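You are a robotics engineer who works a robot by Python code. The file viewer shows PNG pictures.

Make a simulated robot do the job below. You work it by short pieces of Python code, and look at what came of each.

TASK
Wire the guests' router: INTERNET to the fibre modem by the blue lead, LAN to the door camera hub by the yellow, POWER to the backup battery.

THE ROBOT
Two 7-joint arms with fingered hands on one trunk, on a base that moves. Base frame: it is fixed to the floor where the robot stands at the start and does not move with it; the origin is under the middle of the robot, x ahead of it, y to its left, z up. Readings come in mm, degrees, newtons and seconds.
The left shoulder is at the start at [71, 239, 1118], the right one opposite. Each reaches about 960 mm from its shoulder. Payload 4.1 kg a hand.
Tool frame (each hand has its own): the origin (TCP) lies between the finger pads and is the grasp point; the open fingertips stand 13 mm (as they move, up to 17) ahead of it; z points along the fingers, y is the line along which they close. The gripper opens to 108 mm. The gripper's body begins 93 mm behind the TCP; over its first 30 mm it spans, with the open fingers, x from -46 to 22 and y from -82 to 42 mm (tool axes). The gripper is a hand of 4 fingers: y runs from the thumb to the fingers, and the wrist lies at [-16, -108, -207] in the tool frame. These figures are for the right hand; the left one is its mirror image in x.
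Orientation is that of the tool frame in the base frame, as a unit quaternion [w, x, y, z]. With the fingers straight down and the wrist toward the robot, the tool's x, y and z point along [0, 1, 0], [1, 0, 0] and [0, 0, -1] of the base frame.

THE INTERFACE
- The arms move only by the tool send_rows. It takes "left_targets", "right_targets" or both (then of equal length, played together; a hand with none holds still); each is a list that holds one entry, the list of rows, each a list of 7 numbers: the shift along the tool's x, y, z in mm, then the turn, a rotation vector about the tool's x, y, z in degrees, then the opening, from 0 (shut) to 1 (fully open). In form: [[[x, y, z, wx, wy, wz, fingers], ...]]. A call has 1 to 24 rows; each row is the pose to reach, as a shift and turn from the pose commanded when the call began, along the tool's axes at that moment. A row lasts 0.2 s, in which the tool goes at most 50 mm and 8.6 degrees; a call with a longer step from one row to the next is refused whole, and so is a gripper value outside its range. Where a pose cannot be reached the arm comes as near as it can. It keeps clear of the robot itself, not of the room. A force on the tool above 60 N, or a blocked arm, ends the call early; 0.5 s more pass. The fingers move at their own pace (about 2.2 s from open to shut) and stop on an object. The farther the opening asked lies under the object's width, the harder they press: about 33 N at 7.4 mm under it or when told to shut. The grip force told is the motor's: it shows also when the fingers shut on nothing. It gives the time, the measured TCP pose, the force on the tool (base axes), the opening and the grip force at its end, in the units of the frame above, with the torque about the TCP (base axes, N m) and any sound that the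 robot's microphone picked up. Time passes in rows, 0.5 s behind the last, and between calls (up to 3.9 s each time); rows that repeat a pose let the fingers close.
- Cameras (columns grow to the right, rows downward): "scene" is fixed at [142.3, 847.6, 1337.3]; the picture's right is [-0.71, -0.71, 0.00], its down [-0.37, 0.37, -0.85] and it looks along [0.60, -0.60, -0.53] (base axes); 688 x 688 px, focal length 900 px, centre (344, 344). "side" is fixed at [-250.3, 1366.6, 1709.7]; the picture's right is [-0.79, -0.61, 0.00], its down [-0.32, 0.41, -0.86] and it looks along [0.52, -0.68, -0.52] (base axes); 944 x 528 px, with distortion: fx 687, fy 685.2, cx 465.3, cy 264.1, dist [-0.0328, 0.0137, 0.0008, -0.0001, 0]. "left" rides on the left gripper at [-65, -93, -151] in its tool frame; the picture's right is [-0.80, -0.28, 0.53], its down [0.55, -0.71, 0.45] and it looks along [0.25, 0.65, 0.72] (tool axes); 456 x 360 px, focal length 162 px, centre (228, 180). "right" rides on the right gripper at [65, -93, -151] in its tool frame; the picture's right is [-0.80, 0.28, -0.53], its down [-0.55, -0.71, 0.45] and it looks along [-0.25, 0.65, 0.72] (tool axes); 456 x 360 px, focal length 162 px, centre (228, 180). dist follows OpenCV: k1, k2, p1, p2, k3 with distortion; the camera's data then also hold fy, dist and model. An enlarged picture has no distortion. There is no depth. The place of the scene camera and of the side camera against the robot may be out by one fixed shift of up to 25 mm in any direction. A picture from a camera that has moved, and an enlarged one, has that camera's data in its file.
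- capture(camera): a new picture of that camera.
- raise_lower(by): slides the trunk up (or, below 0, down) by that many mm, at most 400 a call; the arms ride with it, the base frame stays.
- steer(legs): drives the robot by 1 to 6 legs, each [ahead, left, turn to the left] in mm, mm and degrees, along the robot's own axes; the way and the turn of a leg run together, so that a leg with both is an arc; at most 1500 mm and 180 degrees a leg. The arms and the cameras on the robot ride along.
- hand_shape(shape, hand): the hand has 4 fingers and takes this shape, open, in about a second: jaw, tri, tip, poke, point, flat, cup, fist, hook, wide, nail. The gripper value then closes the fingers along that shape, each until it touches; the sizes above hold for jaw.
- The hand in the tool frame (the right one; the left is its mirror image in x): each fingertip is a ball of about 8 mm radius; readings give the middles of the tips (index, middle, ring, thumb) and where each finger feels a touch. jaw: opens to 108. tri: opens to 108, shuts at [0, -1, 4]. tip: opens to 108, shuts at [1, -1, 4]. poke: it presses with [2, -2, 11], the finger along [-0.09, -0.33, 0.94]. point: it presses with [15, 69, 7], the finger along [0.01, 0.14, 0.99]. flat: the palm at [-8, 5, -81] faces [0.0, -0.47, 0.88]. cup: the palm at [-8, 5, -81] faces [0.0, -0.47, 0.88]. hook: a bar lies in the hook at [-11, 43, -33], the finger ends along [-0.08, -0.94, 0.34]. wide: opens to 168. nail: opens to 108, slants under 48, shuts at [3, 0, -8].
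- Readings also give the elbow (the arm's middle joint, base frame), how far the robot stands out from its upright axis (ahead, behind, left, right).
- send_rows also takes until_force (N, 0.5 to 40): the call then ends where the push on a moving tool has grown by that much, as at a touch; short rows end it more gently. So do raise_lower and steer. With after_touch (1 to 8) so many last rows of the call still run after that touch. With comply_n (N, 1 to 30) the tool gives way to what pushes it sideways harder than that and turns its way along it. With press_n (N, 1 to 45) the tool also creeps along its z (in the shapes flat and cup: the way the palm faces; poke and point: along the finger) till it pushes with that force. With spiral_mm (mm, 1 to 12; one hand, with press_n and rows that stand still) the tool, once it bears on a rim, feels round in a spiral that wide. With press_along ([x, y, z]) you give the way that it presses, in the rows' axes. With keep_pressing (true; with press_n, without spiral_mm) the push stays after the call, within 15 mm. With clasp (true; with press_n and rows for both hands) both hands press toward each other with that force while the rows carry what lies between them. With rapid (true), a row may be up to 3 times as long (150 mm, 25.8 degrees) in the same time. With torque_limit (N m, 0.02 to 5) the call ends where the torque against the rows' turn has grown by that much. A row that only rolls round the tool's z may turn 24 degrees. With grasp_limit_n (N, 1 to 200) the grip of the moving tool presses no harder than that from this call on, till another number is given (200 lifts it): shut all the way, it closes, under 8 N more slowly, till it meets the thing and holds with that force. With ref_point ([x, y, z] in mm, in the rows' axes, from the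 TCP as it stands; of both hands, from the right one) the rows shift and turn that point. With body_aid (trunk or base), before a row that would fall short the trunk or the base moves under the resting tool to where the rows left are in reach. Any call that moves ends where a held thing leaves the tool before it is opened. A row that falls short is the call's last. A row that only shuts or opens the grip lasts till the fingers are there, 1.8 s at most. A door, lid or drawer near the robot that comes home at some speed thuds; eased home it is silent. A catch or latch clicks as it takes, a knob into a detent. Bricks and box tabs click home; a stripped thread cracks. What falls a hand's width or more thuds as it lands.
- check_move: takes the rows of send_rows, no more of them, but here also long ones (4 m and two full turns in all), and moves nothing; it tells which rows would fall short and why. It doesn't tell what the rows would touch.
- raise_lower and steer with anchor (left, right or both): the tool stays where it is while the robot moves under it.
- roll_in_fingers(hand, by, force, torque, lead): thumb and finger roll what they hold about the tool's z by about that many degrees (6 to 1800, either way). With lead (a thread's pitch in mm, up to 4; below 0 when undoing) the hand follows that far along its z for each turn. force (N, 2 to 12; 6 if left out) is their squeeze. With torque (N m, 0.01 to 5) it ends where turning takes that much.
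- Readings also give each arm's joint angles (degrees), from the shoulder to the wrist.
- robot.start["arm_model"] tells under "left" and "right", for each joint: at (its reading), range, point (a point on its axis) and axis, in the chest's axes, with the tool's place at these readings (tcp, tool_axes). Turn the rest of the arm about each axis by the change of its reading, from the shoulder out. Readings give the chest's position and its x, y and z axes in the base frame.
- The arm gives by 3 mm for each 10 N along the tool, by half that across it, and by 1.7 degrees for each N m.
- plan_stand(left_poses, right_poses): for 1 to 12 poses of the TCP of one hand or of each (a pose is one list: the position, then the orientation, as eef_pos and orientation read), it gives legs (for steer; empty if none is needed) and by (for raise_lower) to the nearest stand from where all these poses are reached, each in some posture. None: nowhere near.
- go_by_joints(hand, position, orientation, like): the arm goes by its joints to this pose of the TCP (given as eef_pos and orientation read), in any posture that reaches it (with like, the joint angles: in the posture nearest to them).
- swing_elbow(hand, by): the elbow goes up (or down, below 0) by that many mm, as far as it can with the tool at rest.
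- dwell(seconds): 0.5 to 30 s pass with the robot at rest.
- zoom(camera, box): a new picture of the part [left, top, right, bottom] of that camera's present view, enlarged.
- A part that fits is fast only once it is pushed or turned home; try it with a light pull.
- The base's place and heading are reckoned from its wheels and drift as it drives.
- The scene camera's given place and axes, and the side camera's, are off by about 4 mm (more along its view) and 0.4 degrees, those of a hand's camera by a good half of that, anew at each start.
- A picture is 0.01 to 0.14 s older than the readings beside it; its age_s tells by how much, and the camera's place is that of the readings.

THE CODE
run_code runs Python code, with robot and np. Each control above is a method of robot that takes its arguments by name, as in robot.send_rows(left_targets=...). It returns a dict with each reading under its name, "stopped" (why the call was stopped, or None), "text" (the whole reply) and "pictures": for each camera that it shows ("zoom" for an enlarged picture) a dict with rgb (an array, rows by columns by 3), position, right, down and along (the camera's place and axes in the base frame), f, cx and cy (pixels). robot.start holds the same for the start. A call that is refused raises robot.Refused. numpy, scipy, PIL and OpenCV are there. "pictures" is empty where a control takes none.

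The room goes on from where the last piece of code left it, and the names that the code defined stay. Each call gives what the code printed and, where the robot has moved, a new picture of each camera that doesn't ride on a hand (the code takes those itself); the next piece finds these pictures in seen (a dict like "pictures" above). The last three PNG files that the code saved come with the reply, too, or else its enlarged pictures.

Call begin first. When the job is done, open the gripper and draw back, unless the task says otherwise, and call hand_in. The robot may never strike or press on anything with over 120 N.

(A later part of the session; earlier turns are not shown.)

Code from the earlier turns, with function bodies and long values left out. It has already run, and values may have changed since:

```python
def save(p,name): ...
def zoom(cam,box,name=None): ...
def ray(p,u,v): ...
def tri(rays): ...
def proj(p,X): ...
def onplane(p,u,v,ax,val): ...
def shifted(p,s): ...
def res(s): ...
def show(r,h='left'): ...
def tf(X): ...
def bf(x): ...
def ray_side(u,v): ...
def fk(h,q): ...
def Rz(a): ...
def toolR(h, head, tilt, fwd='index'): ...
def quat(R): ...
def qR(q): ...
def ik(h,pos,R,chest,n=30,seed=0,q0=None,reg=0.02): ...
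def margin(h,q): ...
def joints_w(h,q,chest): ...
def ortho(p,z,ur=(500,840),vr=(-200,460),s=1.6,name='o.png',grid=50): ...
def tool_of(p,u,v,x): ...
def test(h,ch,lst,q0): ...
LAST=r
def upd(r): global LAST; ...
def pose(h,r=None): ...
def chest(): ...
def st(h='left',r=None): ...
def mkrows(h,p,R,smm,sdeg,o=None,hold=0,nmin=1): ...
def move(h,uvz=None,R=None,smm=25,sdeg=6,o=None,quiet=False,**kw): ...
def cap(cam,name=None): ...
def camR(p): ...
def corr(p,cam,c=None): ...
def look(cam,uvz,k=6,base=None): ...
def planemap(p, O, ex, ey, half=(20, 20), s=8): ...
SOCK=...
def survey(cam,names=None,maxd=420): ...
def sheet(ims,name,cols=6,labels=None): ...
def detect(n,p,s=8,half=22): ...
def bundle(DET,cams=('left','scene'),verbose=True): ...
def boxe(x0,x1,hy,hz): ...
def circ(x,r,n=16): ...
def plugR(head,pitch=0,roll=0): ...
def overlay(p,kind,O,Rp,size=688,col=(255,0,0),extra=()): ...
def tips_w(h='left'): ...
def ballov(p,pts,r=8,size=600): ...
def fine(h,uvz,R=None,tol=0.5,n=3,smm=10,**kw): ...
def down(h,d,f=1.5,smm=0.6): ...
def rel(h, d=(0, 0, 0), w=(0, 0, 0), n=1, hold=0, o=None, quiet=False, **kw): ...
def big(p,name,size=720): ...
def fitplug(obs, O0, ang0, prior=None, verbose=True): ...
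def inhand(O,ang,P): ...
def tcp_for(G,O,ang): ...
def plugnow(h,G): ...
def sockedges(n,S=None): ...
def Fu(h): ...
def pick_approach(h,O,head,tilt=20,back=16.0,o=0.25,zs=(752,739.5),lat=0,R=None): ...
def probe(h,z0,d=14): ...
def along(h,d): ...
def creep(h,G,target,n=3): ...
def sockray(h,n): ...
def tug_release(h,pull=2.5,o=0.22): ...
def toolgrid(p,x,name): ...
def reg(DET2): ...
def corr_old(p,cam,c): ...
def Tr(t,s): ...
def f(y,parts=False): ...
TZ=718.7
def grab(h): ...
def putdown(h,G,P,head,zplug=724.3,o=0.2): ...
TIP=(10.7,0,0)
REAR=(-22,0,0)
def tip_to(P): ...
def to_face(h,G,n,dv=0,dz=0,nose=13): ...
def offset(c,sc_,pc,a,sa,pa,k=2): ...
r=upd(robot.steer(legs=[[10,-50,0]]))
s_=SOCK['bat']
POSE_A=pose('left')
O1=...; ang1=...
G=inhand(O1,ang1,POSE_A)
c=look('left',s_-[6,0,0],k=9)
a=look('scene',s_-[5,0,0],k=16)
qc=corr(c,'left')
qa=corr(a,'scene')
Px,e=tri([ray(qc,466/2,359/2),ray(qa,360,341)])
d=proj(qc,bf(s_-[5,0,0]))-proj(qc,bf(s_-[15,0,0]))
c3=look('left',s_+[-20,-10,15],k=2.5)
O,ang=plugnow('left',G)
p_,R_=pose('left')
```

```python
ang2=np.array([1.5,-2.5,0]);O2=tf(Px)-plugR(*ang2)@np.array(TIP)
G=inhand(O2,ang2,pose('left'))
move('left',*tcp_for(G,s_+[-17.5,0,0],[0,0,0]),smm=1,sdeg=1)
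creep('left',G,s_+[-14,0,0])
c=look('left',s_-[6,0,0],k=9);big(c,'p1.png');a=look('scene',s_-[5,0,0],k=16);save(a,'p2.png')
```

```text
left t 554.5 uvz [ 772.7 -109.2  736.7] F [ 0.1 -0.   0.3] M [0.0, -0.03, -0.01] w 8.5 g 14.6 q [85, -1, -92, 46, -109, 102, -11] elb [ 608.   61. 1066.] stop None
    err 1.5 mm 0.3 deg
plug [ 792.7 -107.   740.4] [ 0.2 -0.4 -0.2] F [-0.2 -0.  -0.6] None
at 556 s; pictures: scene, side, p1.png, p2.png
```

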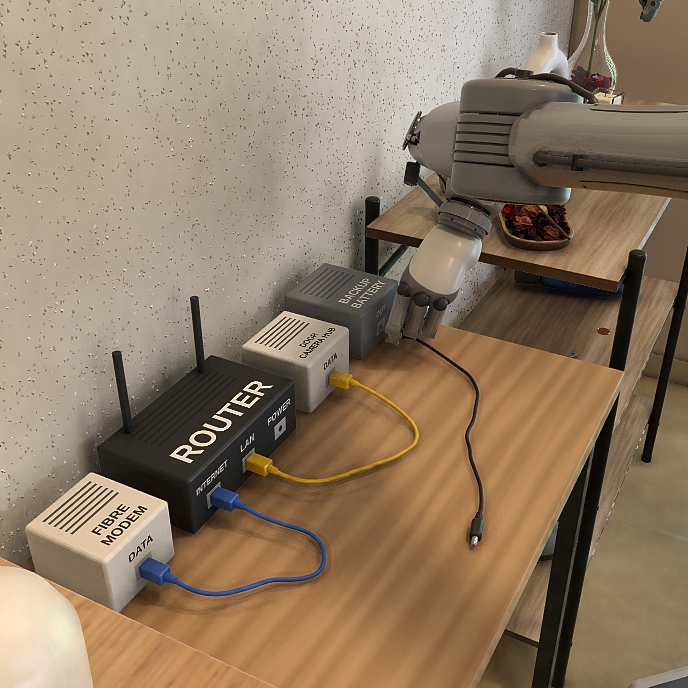

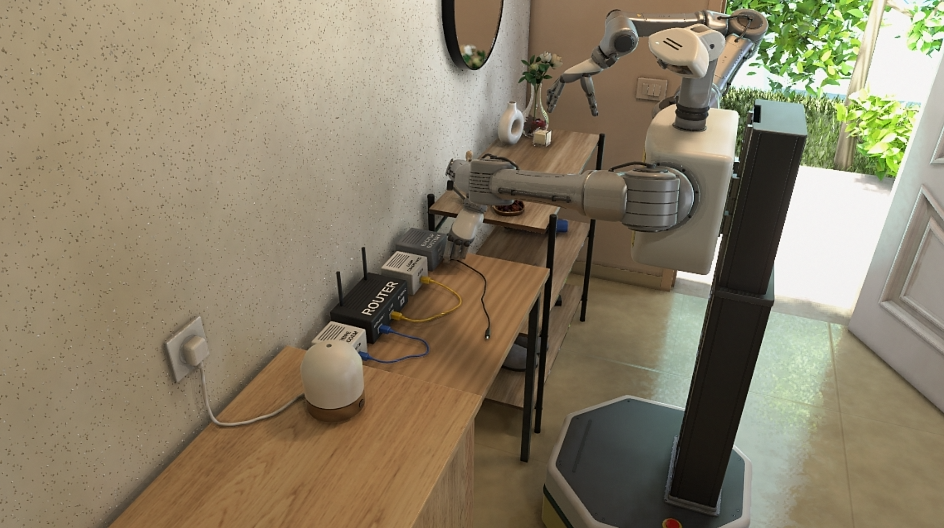

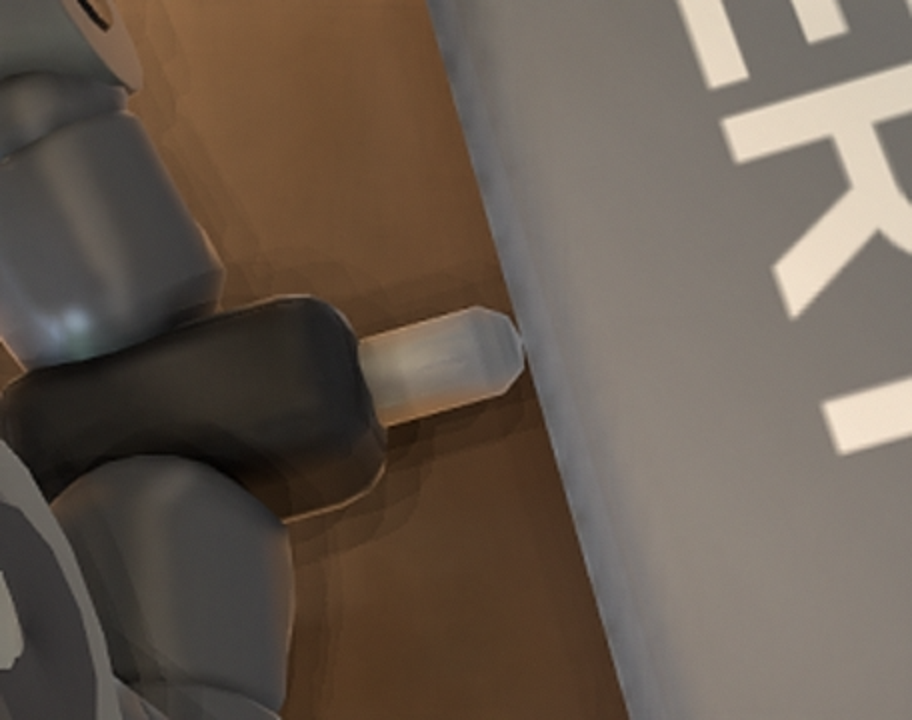

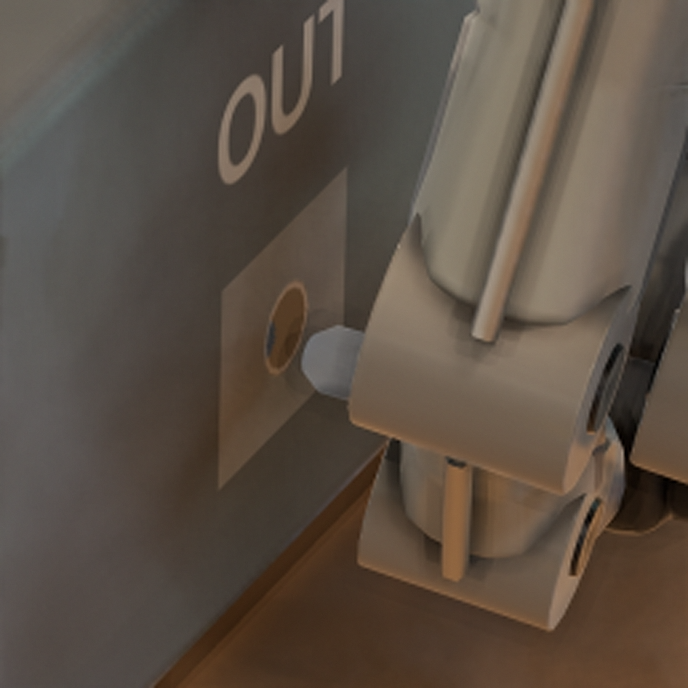

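```python
qc=corr(c,'left');qa=corr(a,'scene')
Px,e=tri([ray(qc,519/2,341/2),ray(qa,313,357)]);print('tip',tf(Px),e,'need',s_-tf(Px))
d=s_-tf(Px)
rel('left',(-0.5,d[1],d[2]),n=2,quiet=True);print(plugnow('left',G))
a1=look('scene',s_-[5,0,0],k=16)
rel('left',(7,0,0),n=14,until_force=2.5);print(plugnow('left',G))
c=look('left',s_-[6,0,0],k=9);big(c,'p1.png',500);a=look('scene',s_-[5,0,0],k=16);sheet([a1['rgb'],a['rgb']],'p2.png')
```

```text
tip [ 803.  -107.   740.7] [0.1, 0.1] need [ 2.2 -0.9  1.4]
(array([ 791. , -106.2,  742.4]), array([ 0.2, -0.4, -0.2]))
left t 559.2 uvz [ 783.3 -108.4  736.8] F [ 0.6 -1.2  0. ] M [0.06, -0.03, -0.08] w 7.7 g 23.1 q [85, -2, -92, 43, -109, 102, -13] elb [ 600.   54. 1064.] stop stopped in row 13 (left hand): the force on the tool changed by as much as was asked; the commanded pose now lies on the row's line, as far along as the tool got
   touch [[-1.0, 6.8, -6.1], None, None, [0.0, -5.2, -6.1]] ["left joints allow a turn about the tool's z of: [240.0, -210.0]", "stopped in row 13 (left hand): the force on the tool changed by as much as was asked; the commanded pose now lies on the row's line, as far along as the tool got"]
(array([ 797.2, -106.8,  743.1]), array([ 0.1, -0.2, -0.3]))
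at 559 s; pictures: scene, side, p1.png, p2.png
```

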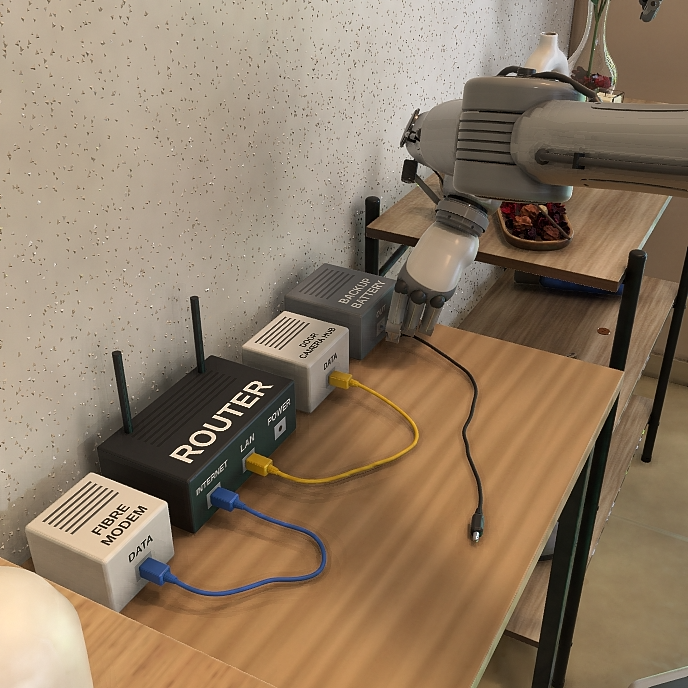

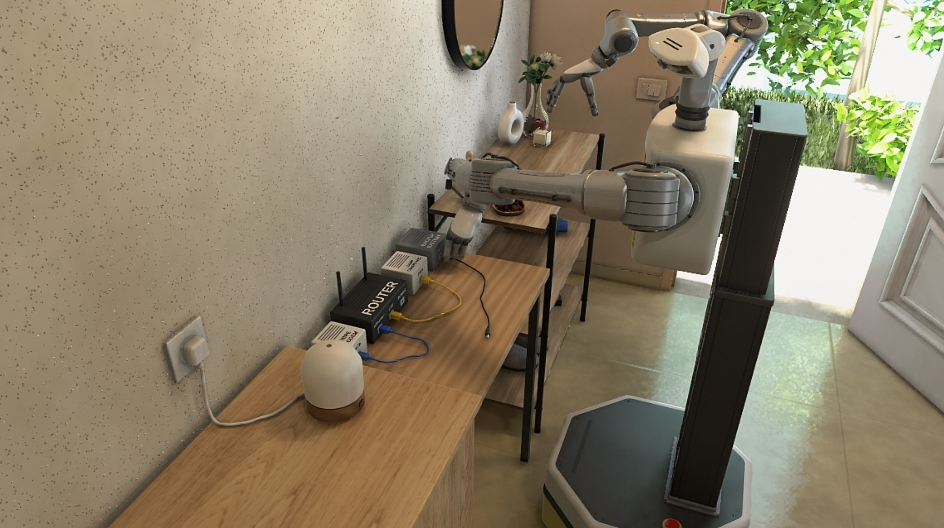

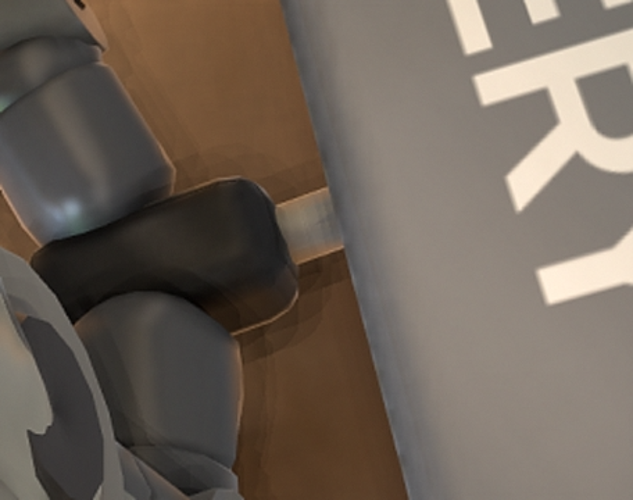

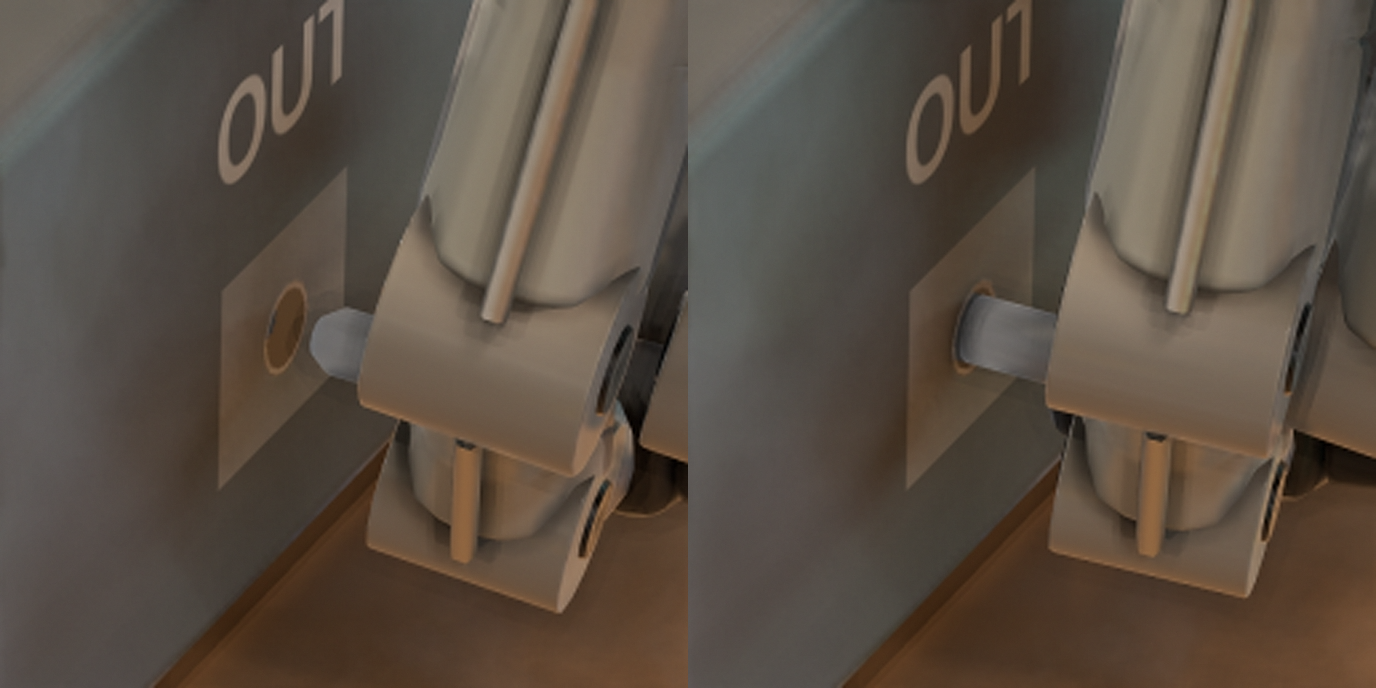

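```python
r=rel('left',(6,-0.3,0),n=10,until_force=8);print(plugnow('left',G))
c1=look('left',s_-[8,0,0],k=7)
if 'snap' not in r['text']:
    r=rel('left',(10,0,0),n=15,until_force=15);print(plugnow('left',G))
c=look('left',s_-[8,0,0],k=7);c3=look('left',s_+[-15,-10,15],k=3)
sheet([c1['rgb'],c['rgb'],c3['rgb']],'ov.png');a=look('scene',s_-[5,0,0],k=14);save(a,'p2.png')
```

```text
left t 562.2 uvz [ 786.  -109.9  736.6] F [-3.2  1.1 -0.4] M [-0.01, -0.03, 0.04] w 8.2 g 33.1 q [85, -3, -93, 42, -110, 101, -14] elb [ 599.   51. 1063.] stop stopped in row 10 (left hand): the force on the tool changed by as much as was asked; the commanded pose now lies on the row's line, as far along as the tool got
   touch [[-2.3, 7.0, -8.0], None, None, [-1.1, -5.0, -7.9]] ["left joints allow a turn about the tool's z of: [240.0, -210.0]", "stopped in row 10 (left hand): the force on the tool changed by as much as was asked; the commanded pose now lies on the row's line, as far along as the tool got"]
(array([ 799.9, -108.2,  742.9]), array([ 0.1, -0.2, -0.3]))
left t 565.5 uvz [ 792.5 -109.5  736.7] F [-15.1   3.7  -0.4] M [0.02, -0.1, 0.03] w 8.6 g 32.8 q [85, -3, -93, 39, -110, 101, -16] elb [ 600.   48. 1066.] stop None
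   touch [[-3.1, 6.9, -6.9], None, None, [-1.2, -4.9, -7.9]] ["left joints allow a turn about the tool's z of: [240.0, -210.0]", 'heard: snap']
(array([ 806.5, -107.9,  742.9]), array([-0.1, -0.5, -0.2]))
at 566 s; pictures: scene, side, ov.png, p2.png
```

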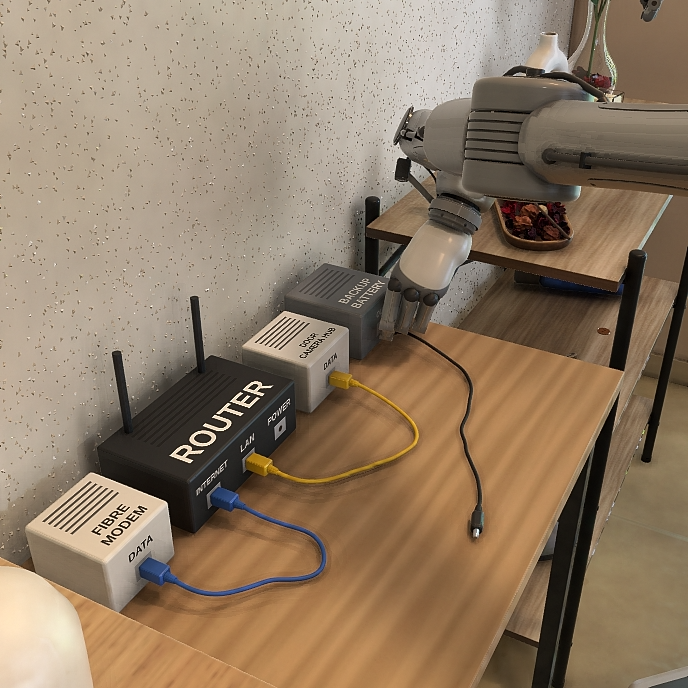

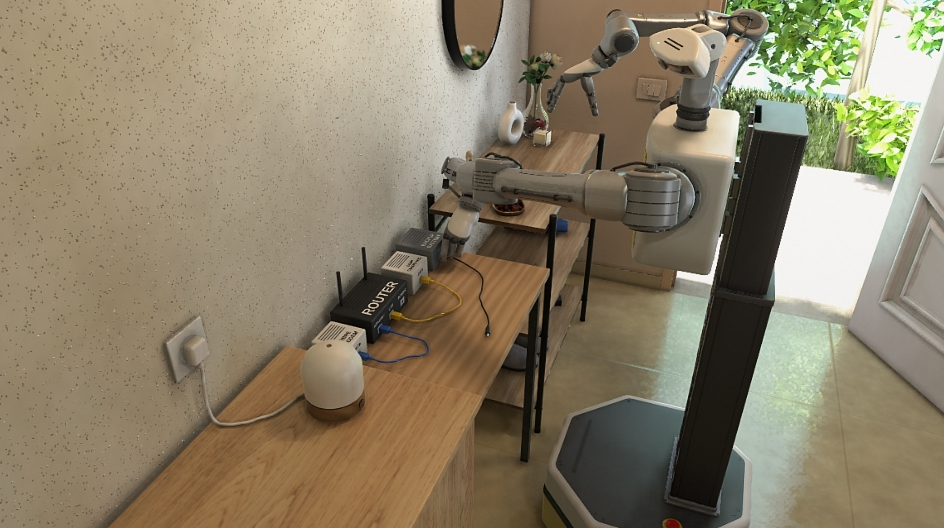

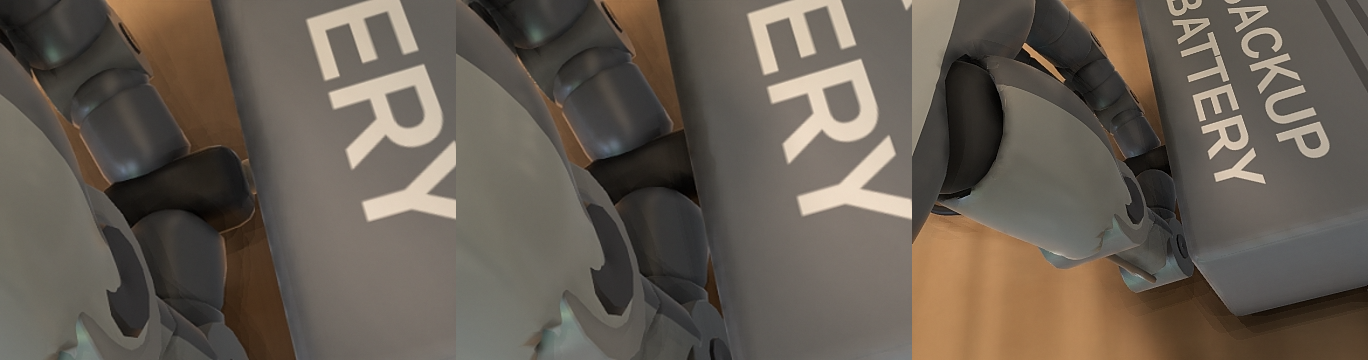

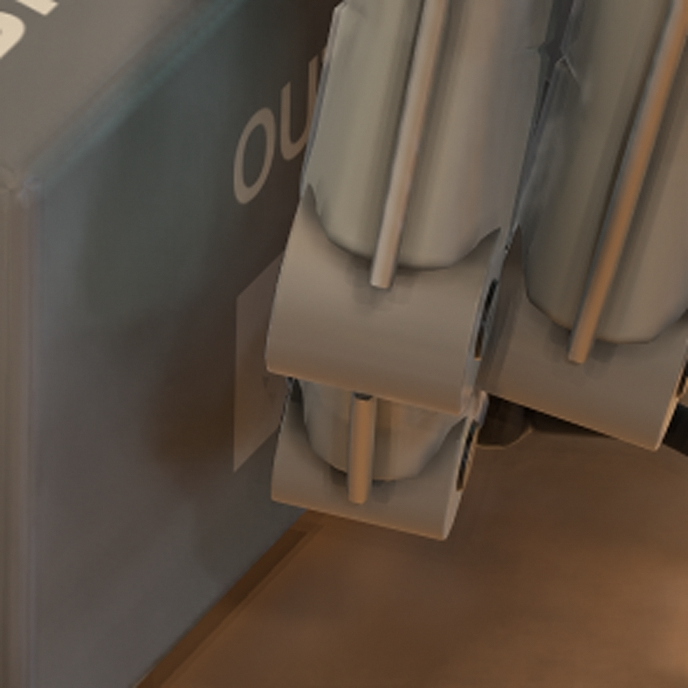

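```python
tug_release('left',o=0.17)
move('left',[700,-100,820],toolR('left',0,17),o=0.19,quiet=True)
s=cap('scene');ortho(corr(s,'scene'),TZ+5,name='o.png')
X=tf(onplane(corr(s,'scene'),477,523,2,724));print(X)
a=look('scene',X,k=10);save(a,'p2.png')
for hd in (100,110,120): print(hd,ik('left',bf([X[0],X[1],722]),toolR('left',hd,17),chest(),n=1,q0=np.array([75,45,-101,90,-70,86,60.])))
```

```text
[ 792.4 -109.2  736.6] [-9.   0.6  0.4]
[ 792.2 -109.   736.7] [-3.8  2.9  0.4]
[ 791.  -109.9  737.5] [3.4 0.8 0.6]
left t 571.5 uvz [ 790.5 -111.5  736.6] F [ 0.6  0.5 -0.3] M [-0.02, 0.05, -0.01] w 19.4 g 0.1 q [85, -3, -93, 41, -110, 101, -15] elb [ 601.   47. 1062.] stop None
   touch None ["left joints allow a turn about the tool's z of: [240.0, -210.0]"]
left t 573.4 uvz [ 779.8 -111.2  772.2] F [-0.7  0.1  0.1] M [-0.01, 0.03, 0.0] w 19.4 g 0.0 q [88, 1, -91, 48, -107, 104, -12] elb [ 611.   64. 1088.] stop None
   touch None ["left joints allow a turn about the tool's z of: [250.0, -210.0]"]
left t 574.7 uvz [698.  -97.1 821.1] F [-1.2 -0.2 -0.7] M [0.04, -0.0, -0.02] w 21.0 g 0.0 q [98, 8, -99, 77, -96, 102, 2] elb [ 619.   90. 1166.] stop None
    err 3.7 mm 0.3 deg
[575.7 150.1 724. ]
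100 [array([  74.1,   43.9, -103.2,   89.7,  -65.8,   82.8,   67.2])]
110 [array([  71.4,   46.5, -100.2,   89.2,  -63.7,   80.9,   72.5])]
120 [array([ 68.3,  49.1, -96.9,  89.2, -62.2,  78.6,  78.2])]
at 575 s; pictures: scene, side, o.png, p2.png
```

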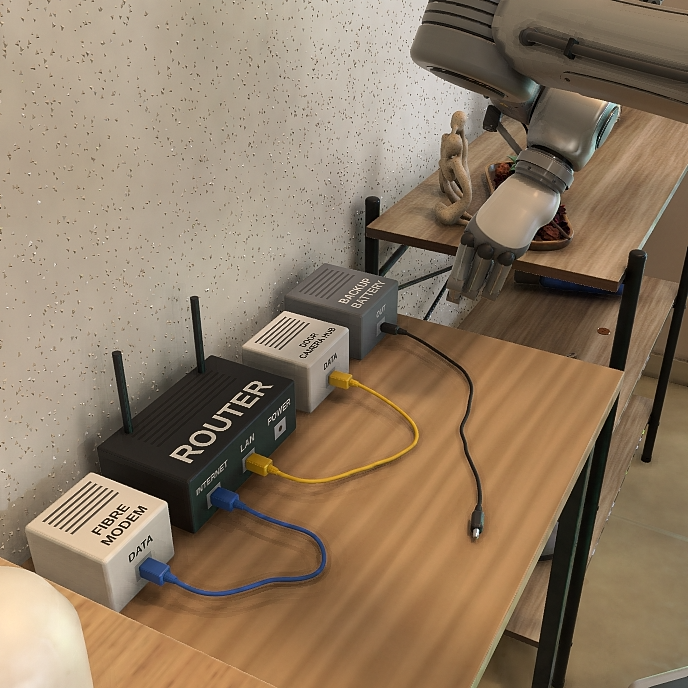

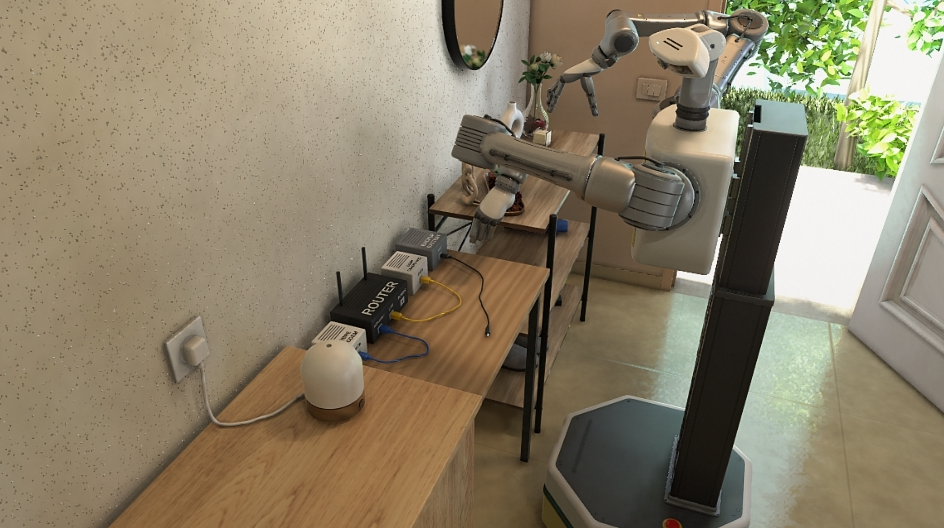

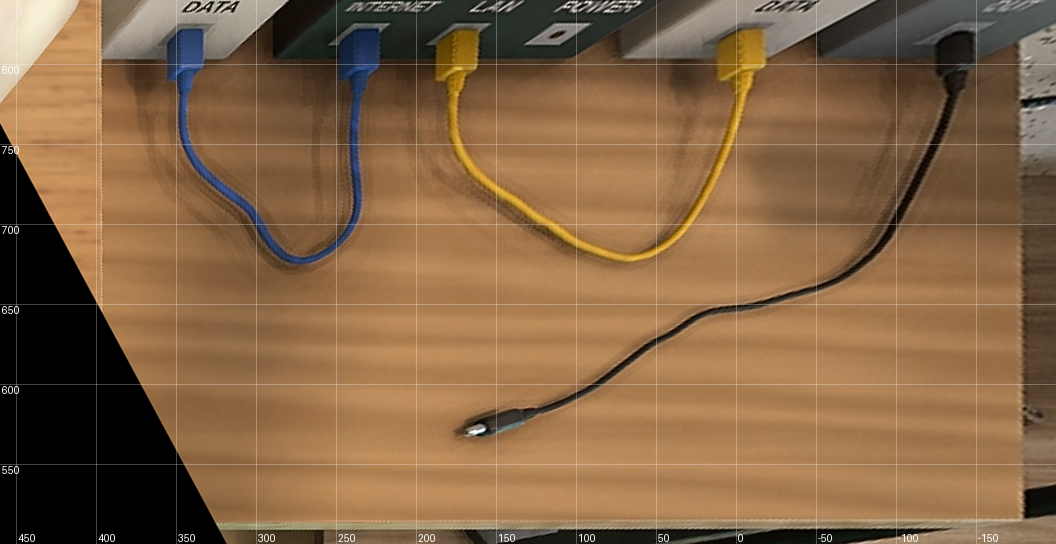

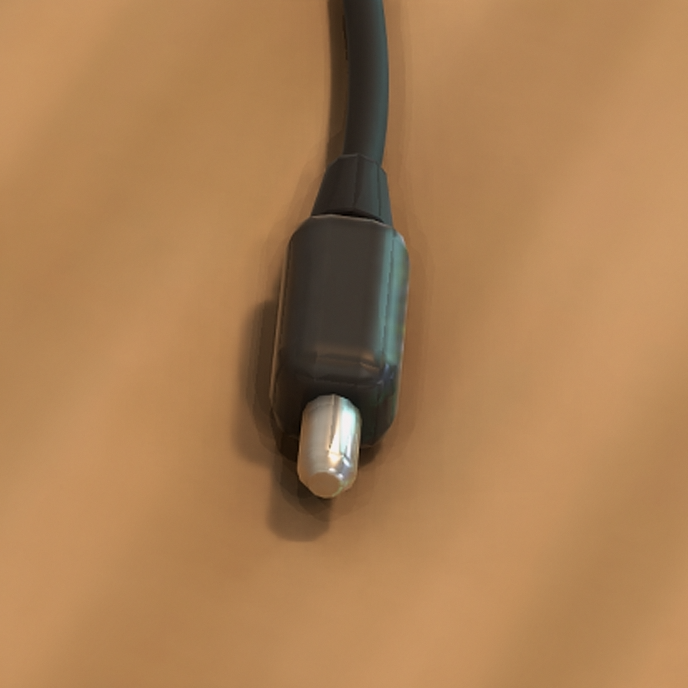

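```python
move('left',[640,60,820],toolR('left',40,17),quiet=True)
move('left',[585,122,762],toolR('left',108,17))
c=look('left',X,k=8);big(c,'p1.png')
```

```text
left t 576.5 uvz [640.   57.3 817.4] F [ 0.3  0.  -0.9] M [0.01, -0.01, -0.01] w 21.1 g 0.0 q [96, 26, -106, 92, -76, 97, 35] elb [ 635.  215. 1180.] stop None
    err 3.8 mm 0.4 deg
left t 579.3 uvz [585.7 124.3 763.6] F [1.9 0.1 0.3] M [0.02, 0.0, 0.01] w 21.1 g 0.0 q [81, 44, -106, 92, -57, 79, 74] elb [ 601.  353. 1120.] stop None
    err 2.9 mm 0.5 deg
at 579 s; pictures: scene, side, p1.png
```

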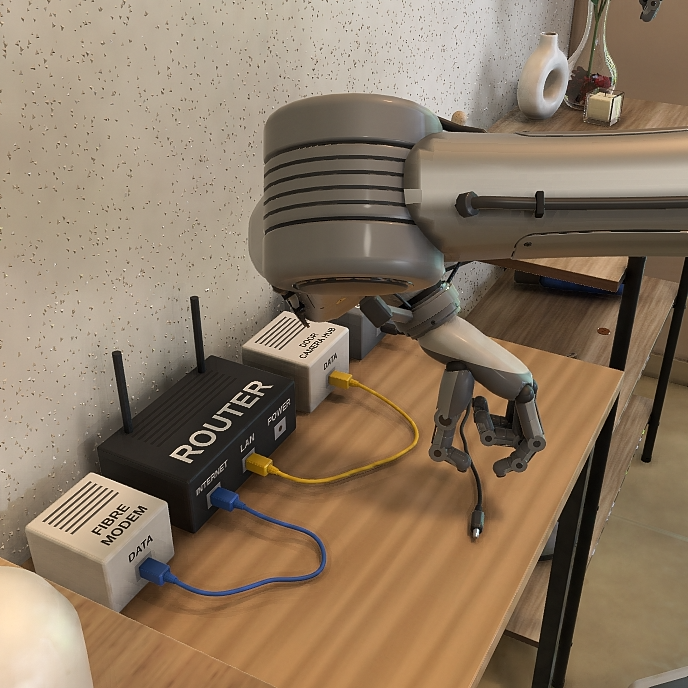

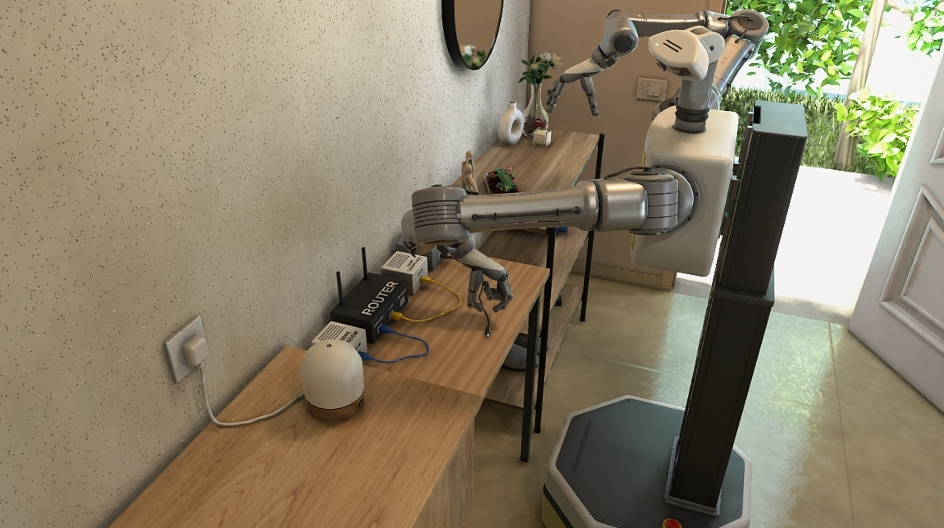

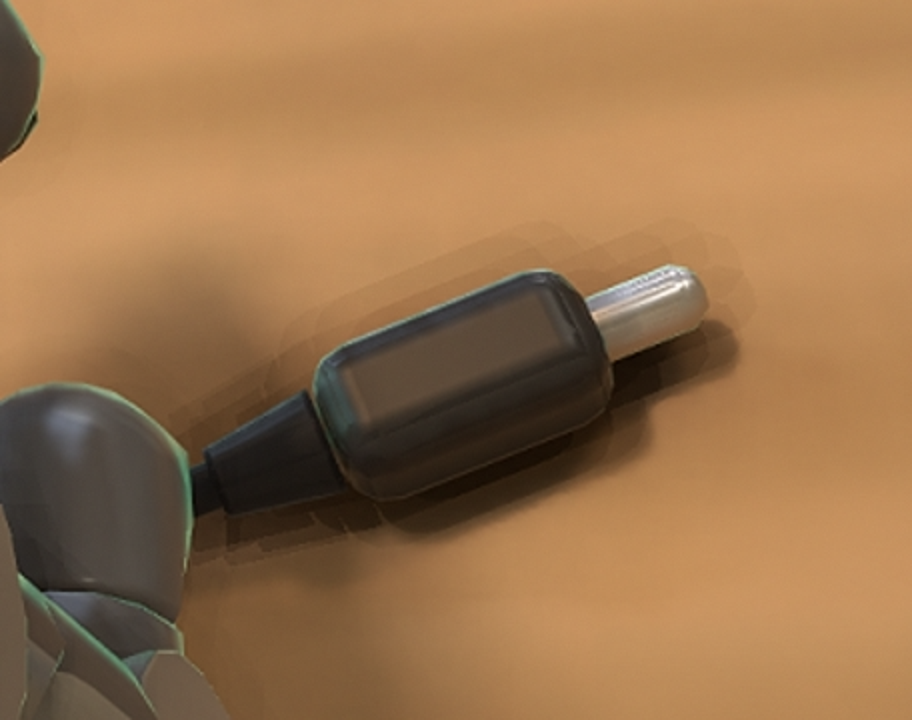

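```python
O,ang=fitplug([(c,2,{TIP:(704,291),REAR:(330,441)}),(a,1,{TIP:(326,484),REAR:(350,253)})],[572,160,724.3],[108,0,0],prior=[10,10,1,10,1,.1])
ov0=overlay(c,'pow',O,plugR(*ang),500)
pick_approach('left',O,ang[0],tilt=18,back=12.5,o=0.19,zs=(742,726.5))
c0=look('left',O,k=6)
if tf(pose('left')[0])[2]<722: grab('left')
c=look('left',O,k=6);sheet([ov0,overlay(c0,'pow',O,plugR(*ang),500),overlay(c,'pow',O,plugR(*ang),500)],'ov.png')
```

```text
O [573.6 159.6 723.7] head,pitch,roll [106.9   0.8   0. ] sd [0.1 0.1 0.2 0.4 0.5 0.1] res [-4.3 -3.4 -2.2 -4.  -5.   2.1 -4.5  1.7  0.2 -0.  -0.6 -0.1  0.8  0. ]
left t 582.2 uvz [579.3 148.5 727.1] F [-0.7 -0.9  0.3] M [-0.01, -0.02, 0.0] w 21.1 g 0.1 q [78, 45, -108, 91, -60, 78, 71] elb [ 596.  365. 1102.] stop None
    iters 2 err [2.1 0.8 0.6] rot [0.27, -0.26, 0.32]
left t 585.1 uvz [576.4 149.5 720.7] F [-0.1  0.   2.1] M [-0.01, 0.0, 0.04] w 21.2 g 0.2 q [77, 44, -108, 90, -60, 78, 71] elb [ 597.  362. 1096.] stop stopped in row 12 (left hand): the force on the tool changed by as much as was asked; the commanded pose now lies on the row's line, as far along as the tool got
   touch [[3.0, 13.8, -0.7], None, None, None]
xy err [ 0.8 -1.8  0. ]
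left t 586.4 uvz [577.6 147.7 722.6] F [0.9 0.  1.9] M [-0.02, 0.01, -0.02] w 21.6 g 0.1 q [77, 44, -108, 90, -60, 78, 71] elb [ 596.  359. 1096.] stop None
   touch [[2.7, 12.8, 0.0], None, None, None] ["left joints allow a turn about the tool's z of: [280.0, -80.0]"]
at 586 s; pictures: scene, side, ov.png
```

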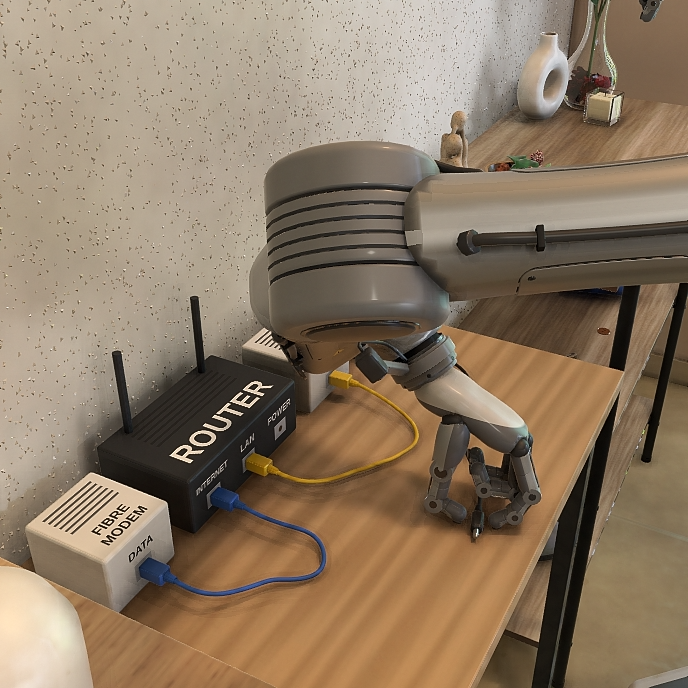

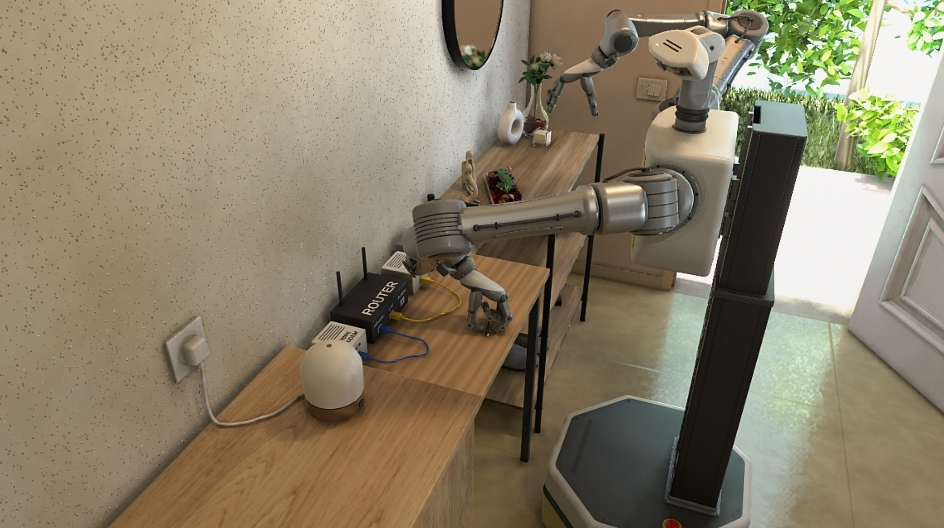

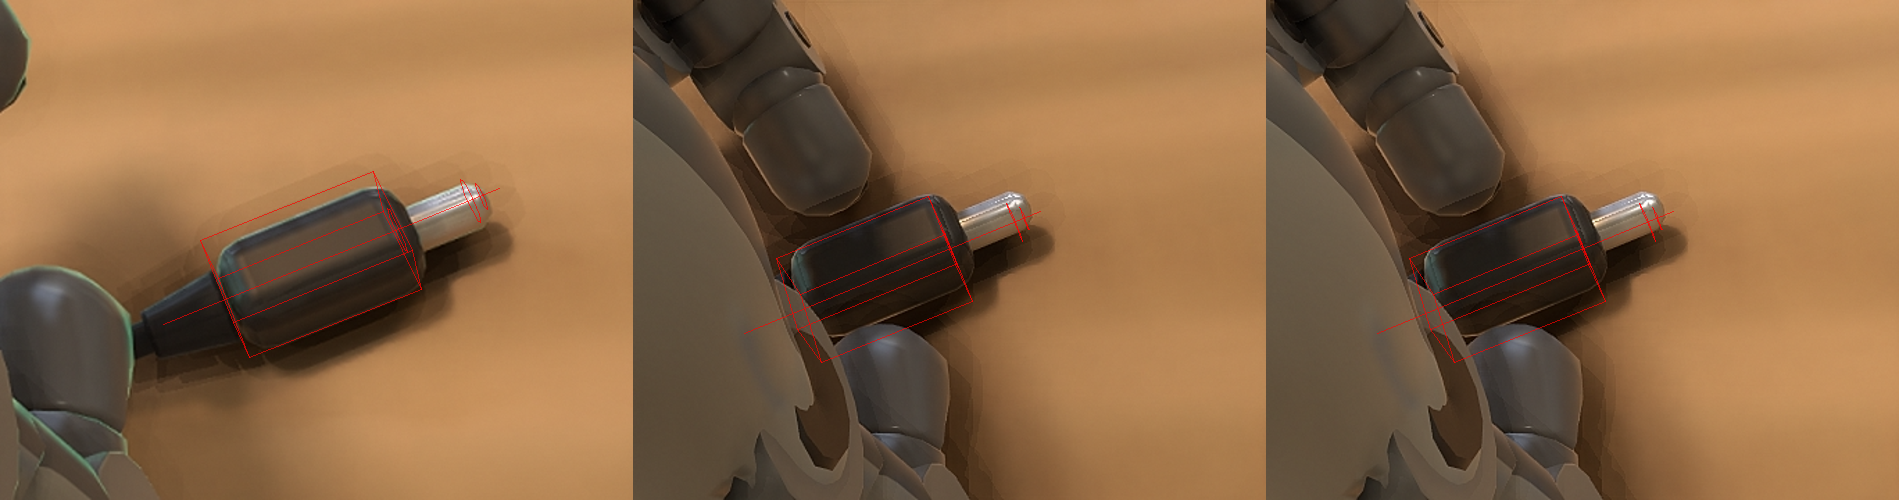

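```python
grab('left')
G=inhand(O+[0,0,0.6],[ang[0],0,0],pose('left'))
rel('left',(6,-4,28),n=6,hold=1,quiet=True);rel('left',hold=2,grasp_limit_n=200)
s_=SOCK['power']
if LAST['left_width']>5:
    move('left',*tcp_for(G,[640,155,790],[75,0,0]),smm=7,sdeg=4)
    move('left',*tcp_for(G,[710,140,792],[30,0,0]),smm=7,sdeg=4)
    s=cap('scene');save(look('scene',[690,50,740],k=2.2),'p3.png')
    move('left',*tcp_for(G,[762,132,760],[16,0,0]),smm=6,sdeg=4,until_force=4)
O,ang=plugnow('left',G);POSE_A=pose('left');print(O,ang)
a=look('scene',O+[3,0,0],k=12);c=look('left',O+[-3,0,0],k=8)
save(a,'p2.png');big(c,'p1.png')
```

```text
left t 590.6 uvz [578.2 147.8 719.9] F [0.3 1.2 3.8] M [-0.0, 0.03, -0.02] w 10.0 g 8.2 q [77, 44, -108, 90, -60, 78, 71] elb [ 599.  362. 1096.] stop None
   touch [[-1.0, 6.7, -6.3], None, None, [-1.2, -6.6, -9.4]] ["left joints allow a turn about the tool's z of: [280.0, -80.0]"]
left t 592.1 uvz [577.8 147.7 719.9] F [ 0.4 -0.2  4.6] M [0.01, -0.01, -0.01] w 9.0 g 19.8 q [77, 44, -108, 90, -60, 78, 71] elb [ 599.  362. 1096.] stop None
   touch [[-1.8, 5.7, -6.7], None, None, [-0.2, -5.0, -6.9]] ["left joints allow a turn about the tool's z of: [280.0, -80.0]"]
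left t 594.5 uvz [584.8 144.  747.9] F [0.5 0.3 0.1] M [-0.01, -0.03, 0.05] w 6.8 g 14.5 q [80, 45, -107, 91, -59, 79, 72] elb [ 596.  363. 1113.] stop None
   touch [[-2.9, 5.2, -7.1], None, None, [-0.8, -6.0, -8.2]] ["left joints allow a turn about the tool's z of: [280.0, -80.0]"]
left t 597.0 uvz [636.3 141.7 783.7] F [ 0.5 -0.  -1.4] M [0.01, 0.03, -0.01] w 7.4 g 14.8 q [87, 38, -108, 88, -67, 93, 51] elb [ 621.  308. 1145.] stop None
    err 2.4 mm 0.3 deg
left t 599.9 uvz [700.5 132.1 789.4] F [-0.2 -0.5 -0.7] M [-0.01, 0.0, 0.02] w 7.4 g 14.9 q [94, 34, -110, 91, -88, 94, 20] elb [ 627.  266. 1178.] stop None
    err 2.3 mm 0.1 deg
left t 602.8 uvz [749.4 128.9 753.6] F [-0.   0.6  0.6] M [-0.03, -0.02, -0.02] w 7.4 g 14.7 q [92, 31, -112, 86, -97, 88, 7] elb [ 632.  253. 1162.] stop None
    err 2.3 mm 0.3 deg
[761.4 132.9 758. ] [15.8  0.  -0.2]
at 603 s; pictures: scene, side, p3.png, p2.png, p1.png
```

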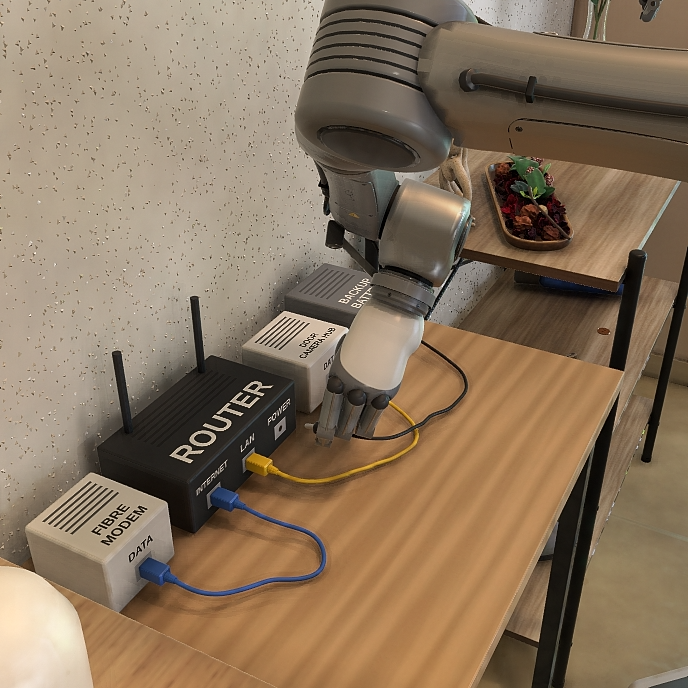

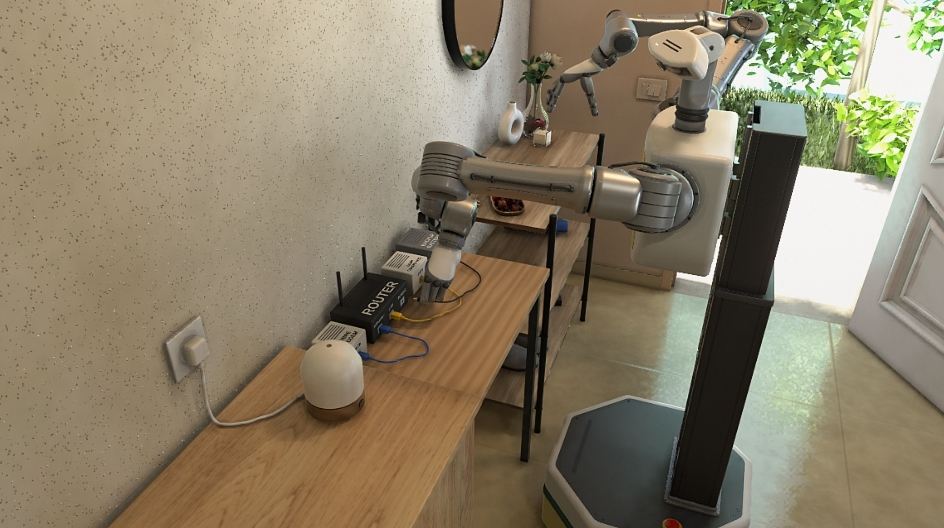

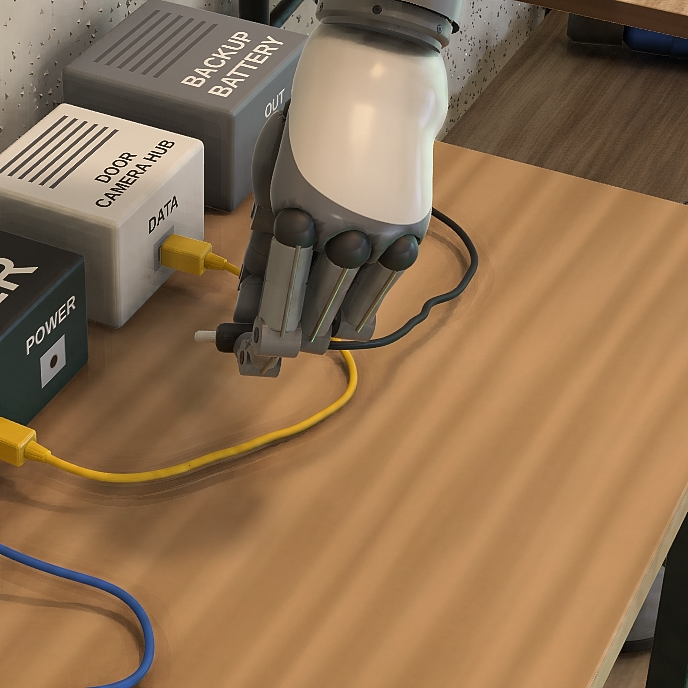

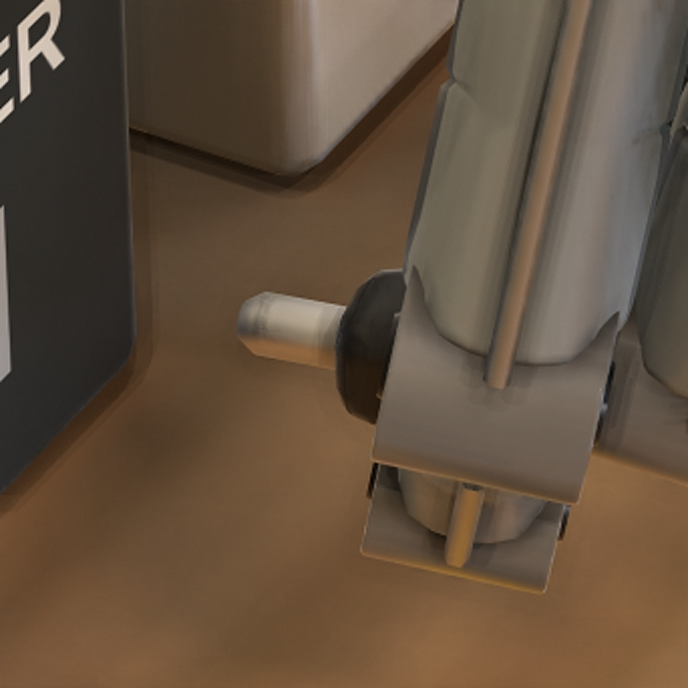

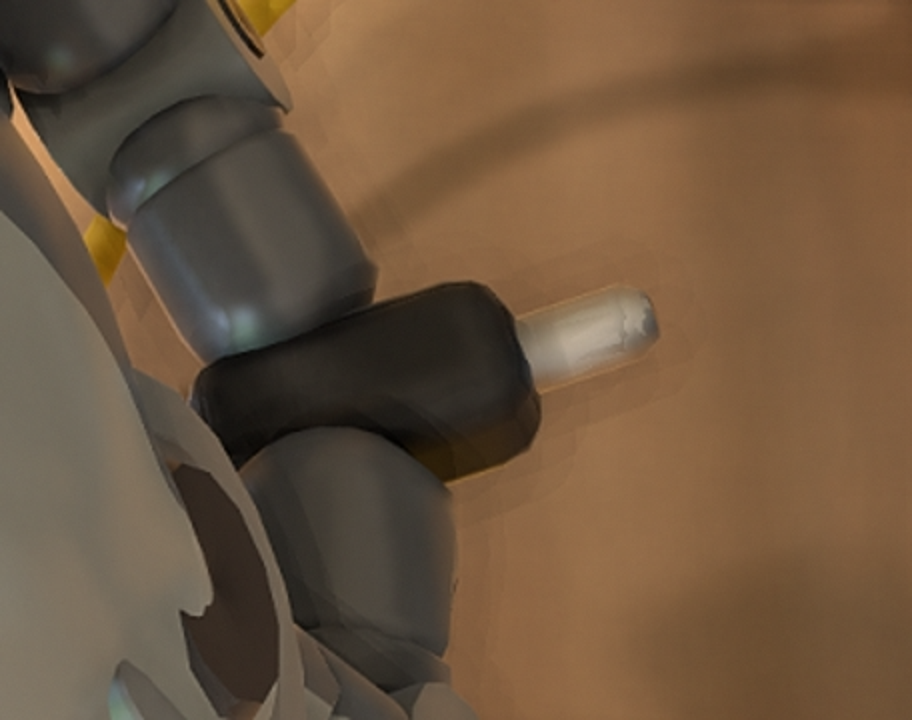

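```python
O1,ang1=fitplug([(c,2,{TIP:(655,315),(0.8,0,0):(526,355),REAR:(222,452)}),(a,1,{TIP:(241,318),(2,0,0):(338,337)})],O,ang,prior=[4,2,2,10,4,.1])
sheet([overlay(a,'pow',O1,plugR(*ang1),500),overlay(c,'pow',O1,plugR(*ang1),500)],'ov.png')
G=inhand(O1,ang1,POSE_A)
move('left',*tcp_for(G,s_+[-32,0,0],[0,0,0]),smm=3,sdeg=2,until_force=3)
X,p=sockray('left','power')
creep('left',G,s_+[-23,0,0]);creep('left',G,s_+[-16.5,0,0])
c=look('left',s_-[6,0,0],k=9);big(c,'p1.png');a=look('scene',s_-[5,0,0],k=16);save(a,'p2.png')
```

```text
O [762.9 132.6 758.6] head,pitch,roll [ 9.8  1.9 -0.2] sd [0.1 0.1 0.2 0.8 1.3 0.1] res [ 2.1 -1.  -0.3  0.2 -1.3  0.4  0.7 -0.5  0.   0.9  0.4 -0.2  0.3 -0.6
  0.5  0. ]
left t 604.7 uvz [759.5 130.9 738.6] F [-0.6  0.8 -0.3] M [0.04, -0.02, -0.03] w 7.4 g 14.8 q [93, 31, -115, 87, -101, 84, 0] elb [ 632.  253. 1162.] stop None
    err 1.1 mm 0.4 deg
socket seen at (z fixed) [804.1 132.6 742.2] vs [805.1 132.5 742.2]
plug [781.4 131.4 743.9] [ 0.2  0.4 -0.3] F [-0.3 -0.  -0.1] None
plug [788.1 134.5 739.8] [ 0.2  0.4 -0.3] F [-1.   0.5  0. ] None
at 607 s; pictures: scene, side, ov.png, p1.png, p2.png
```

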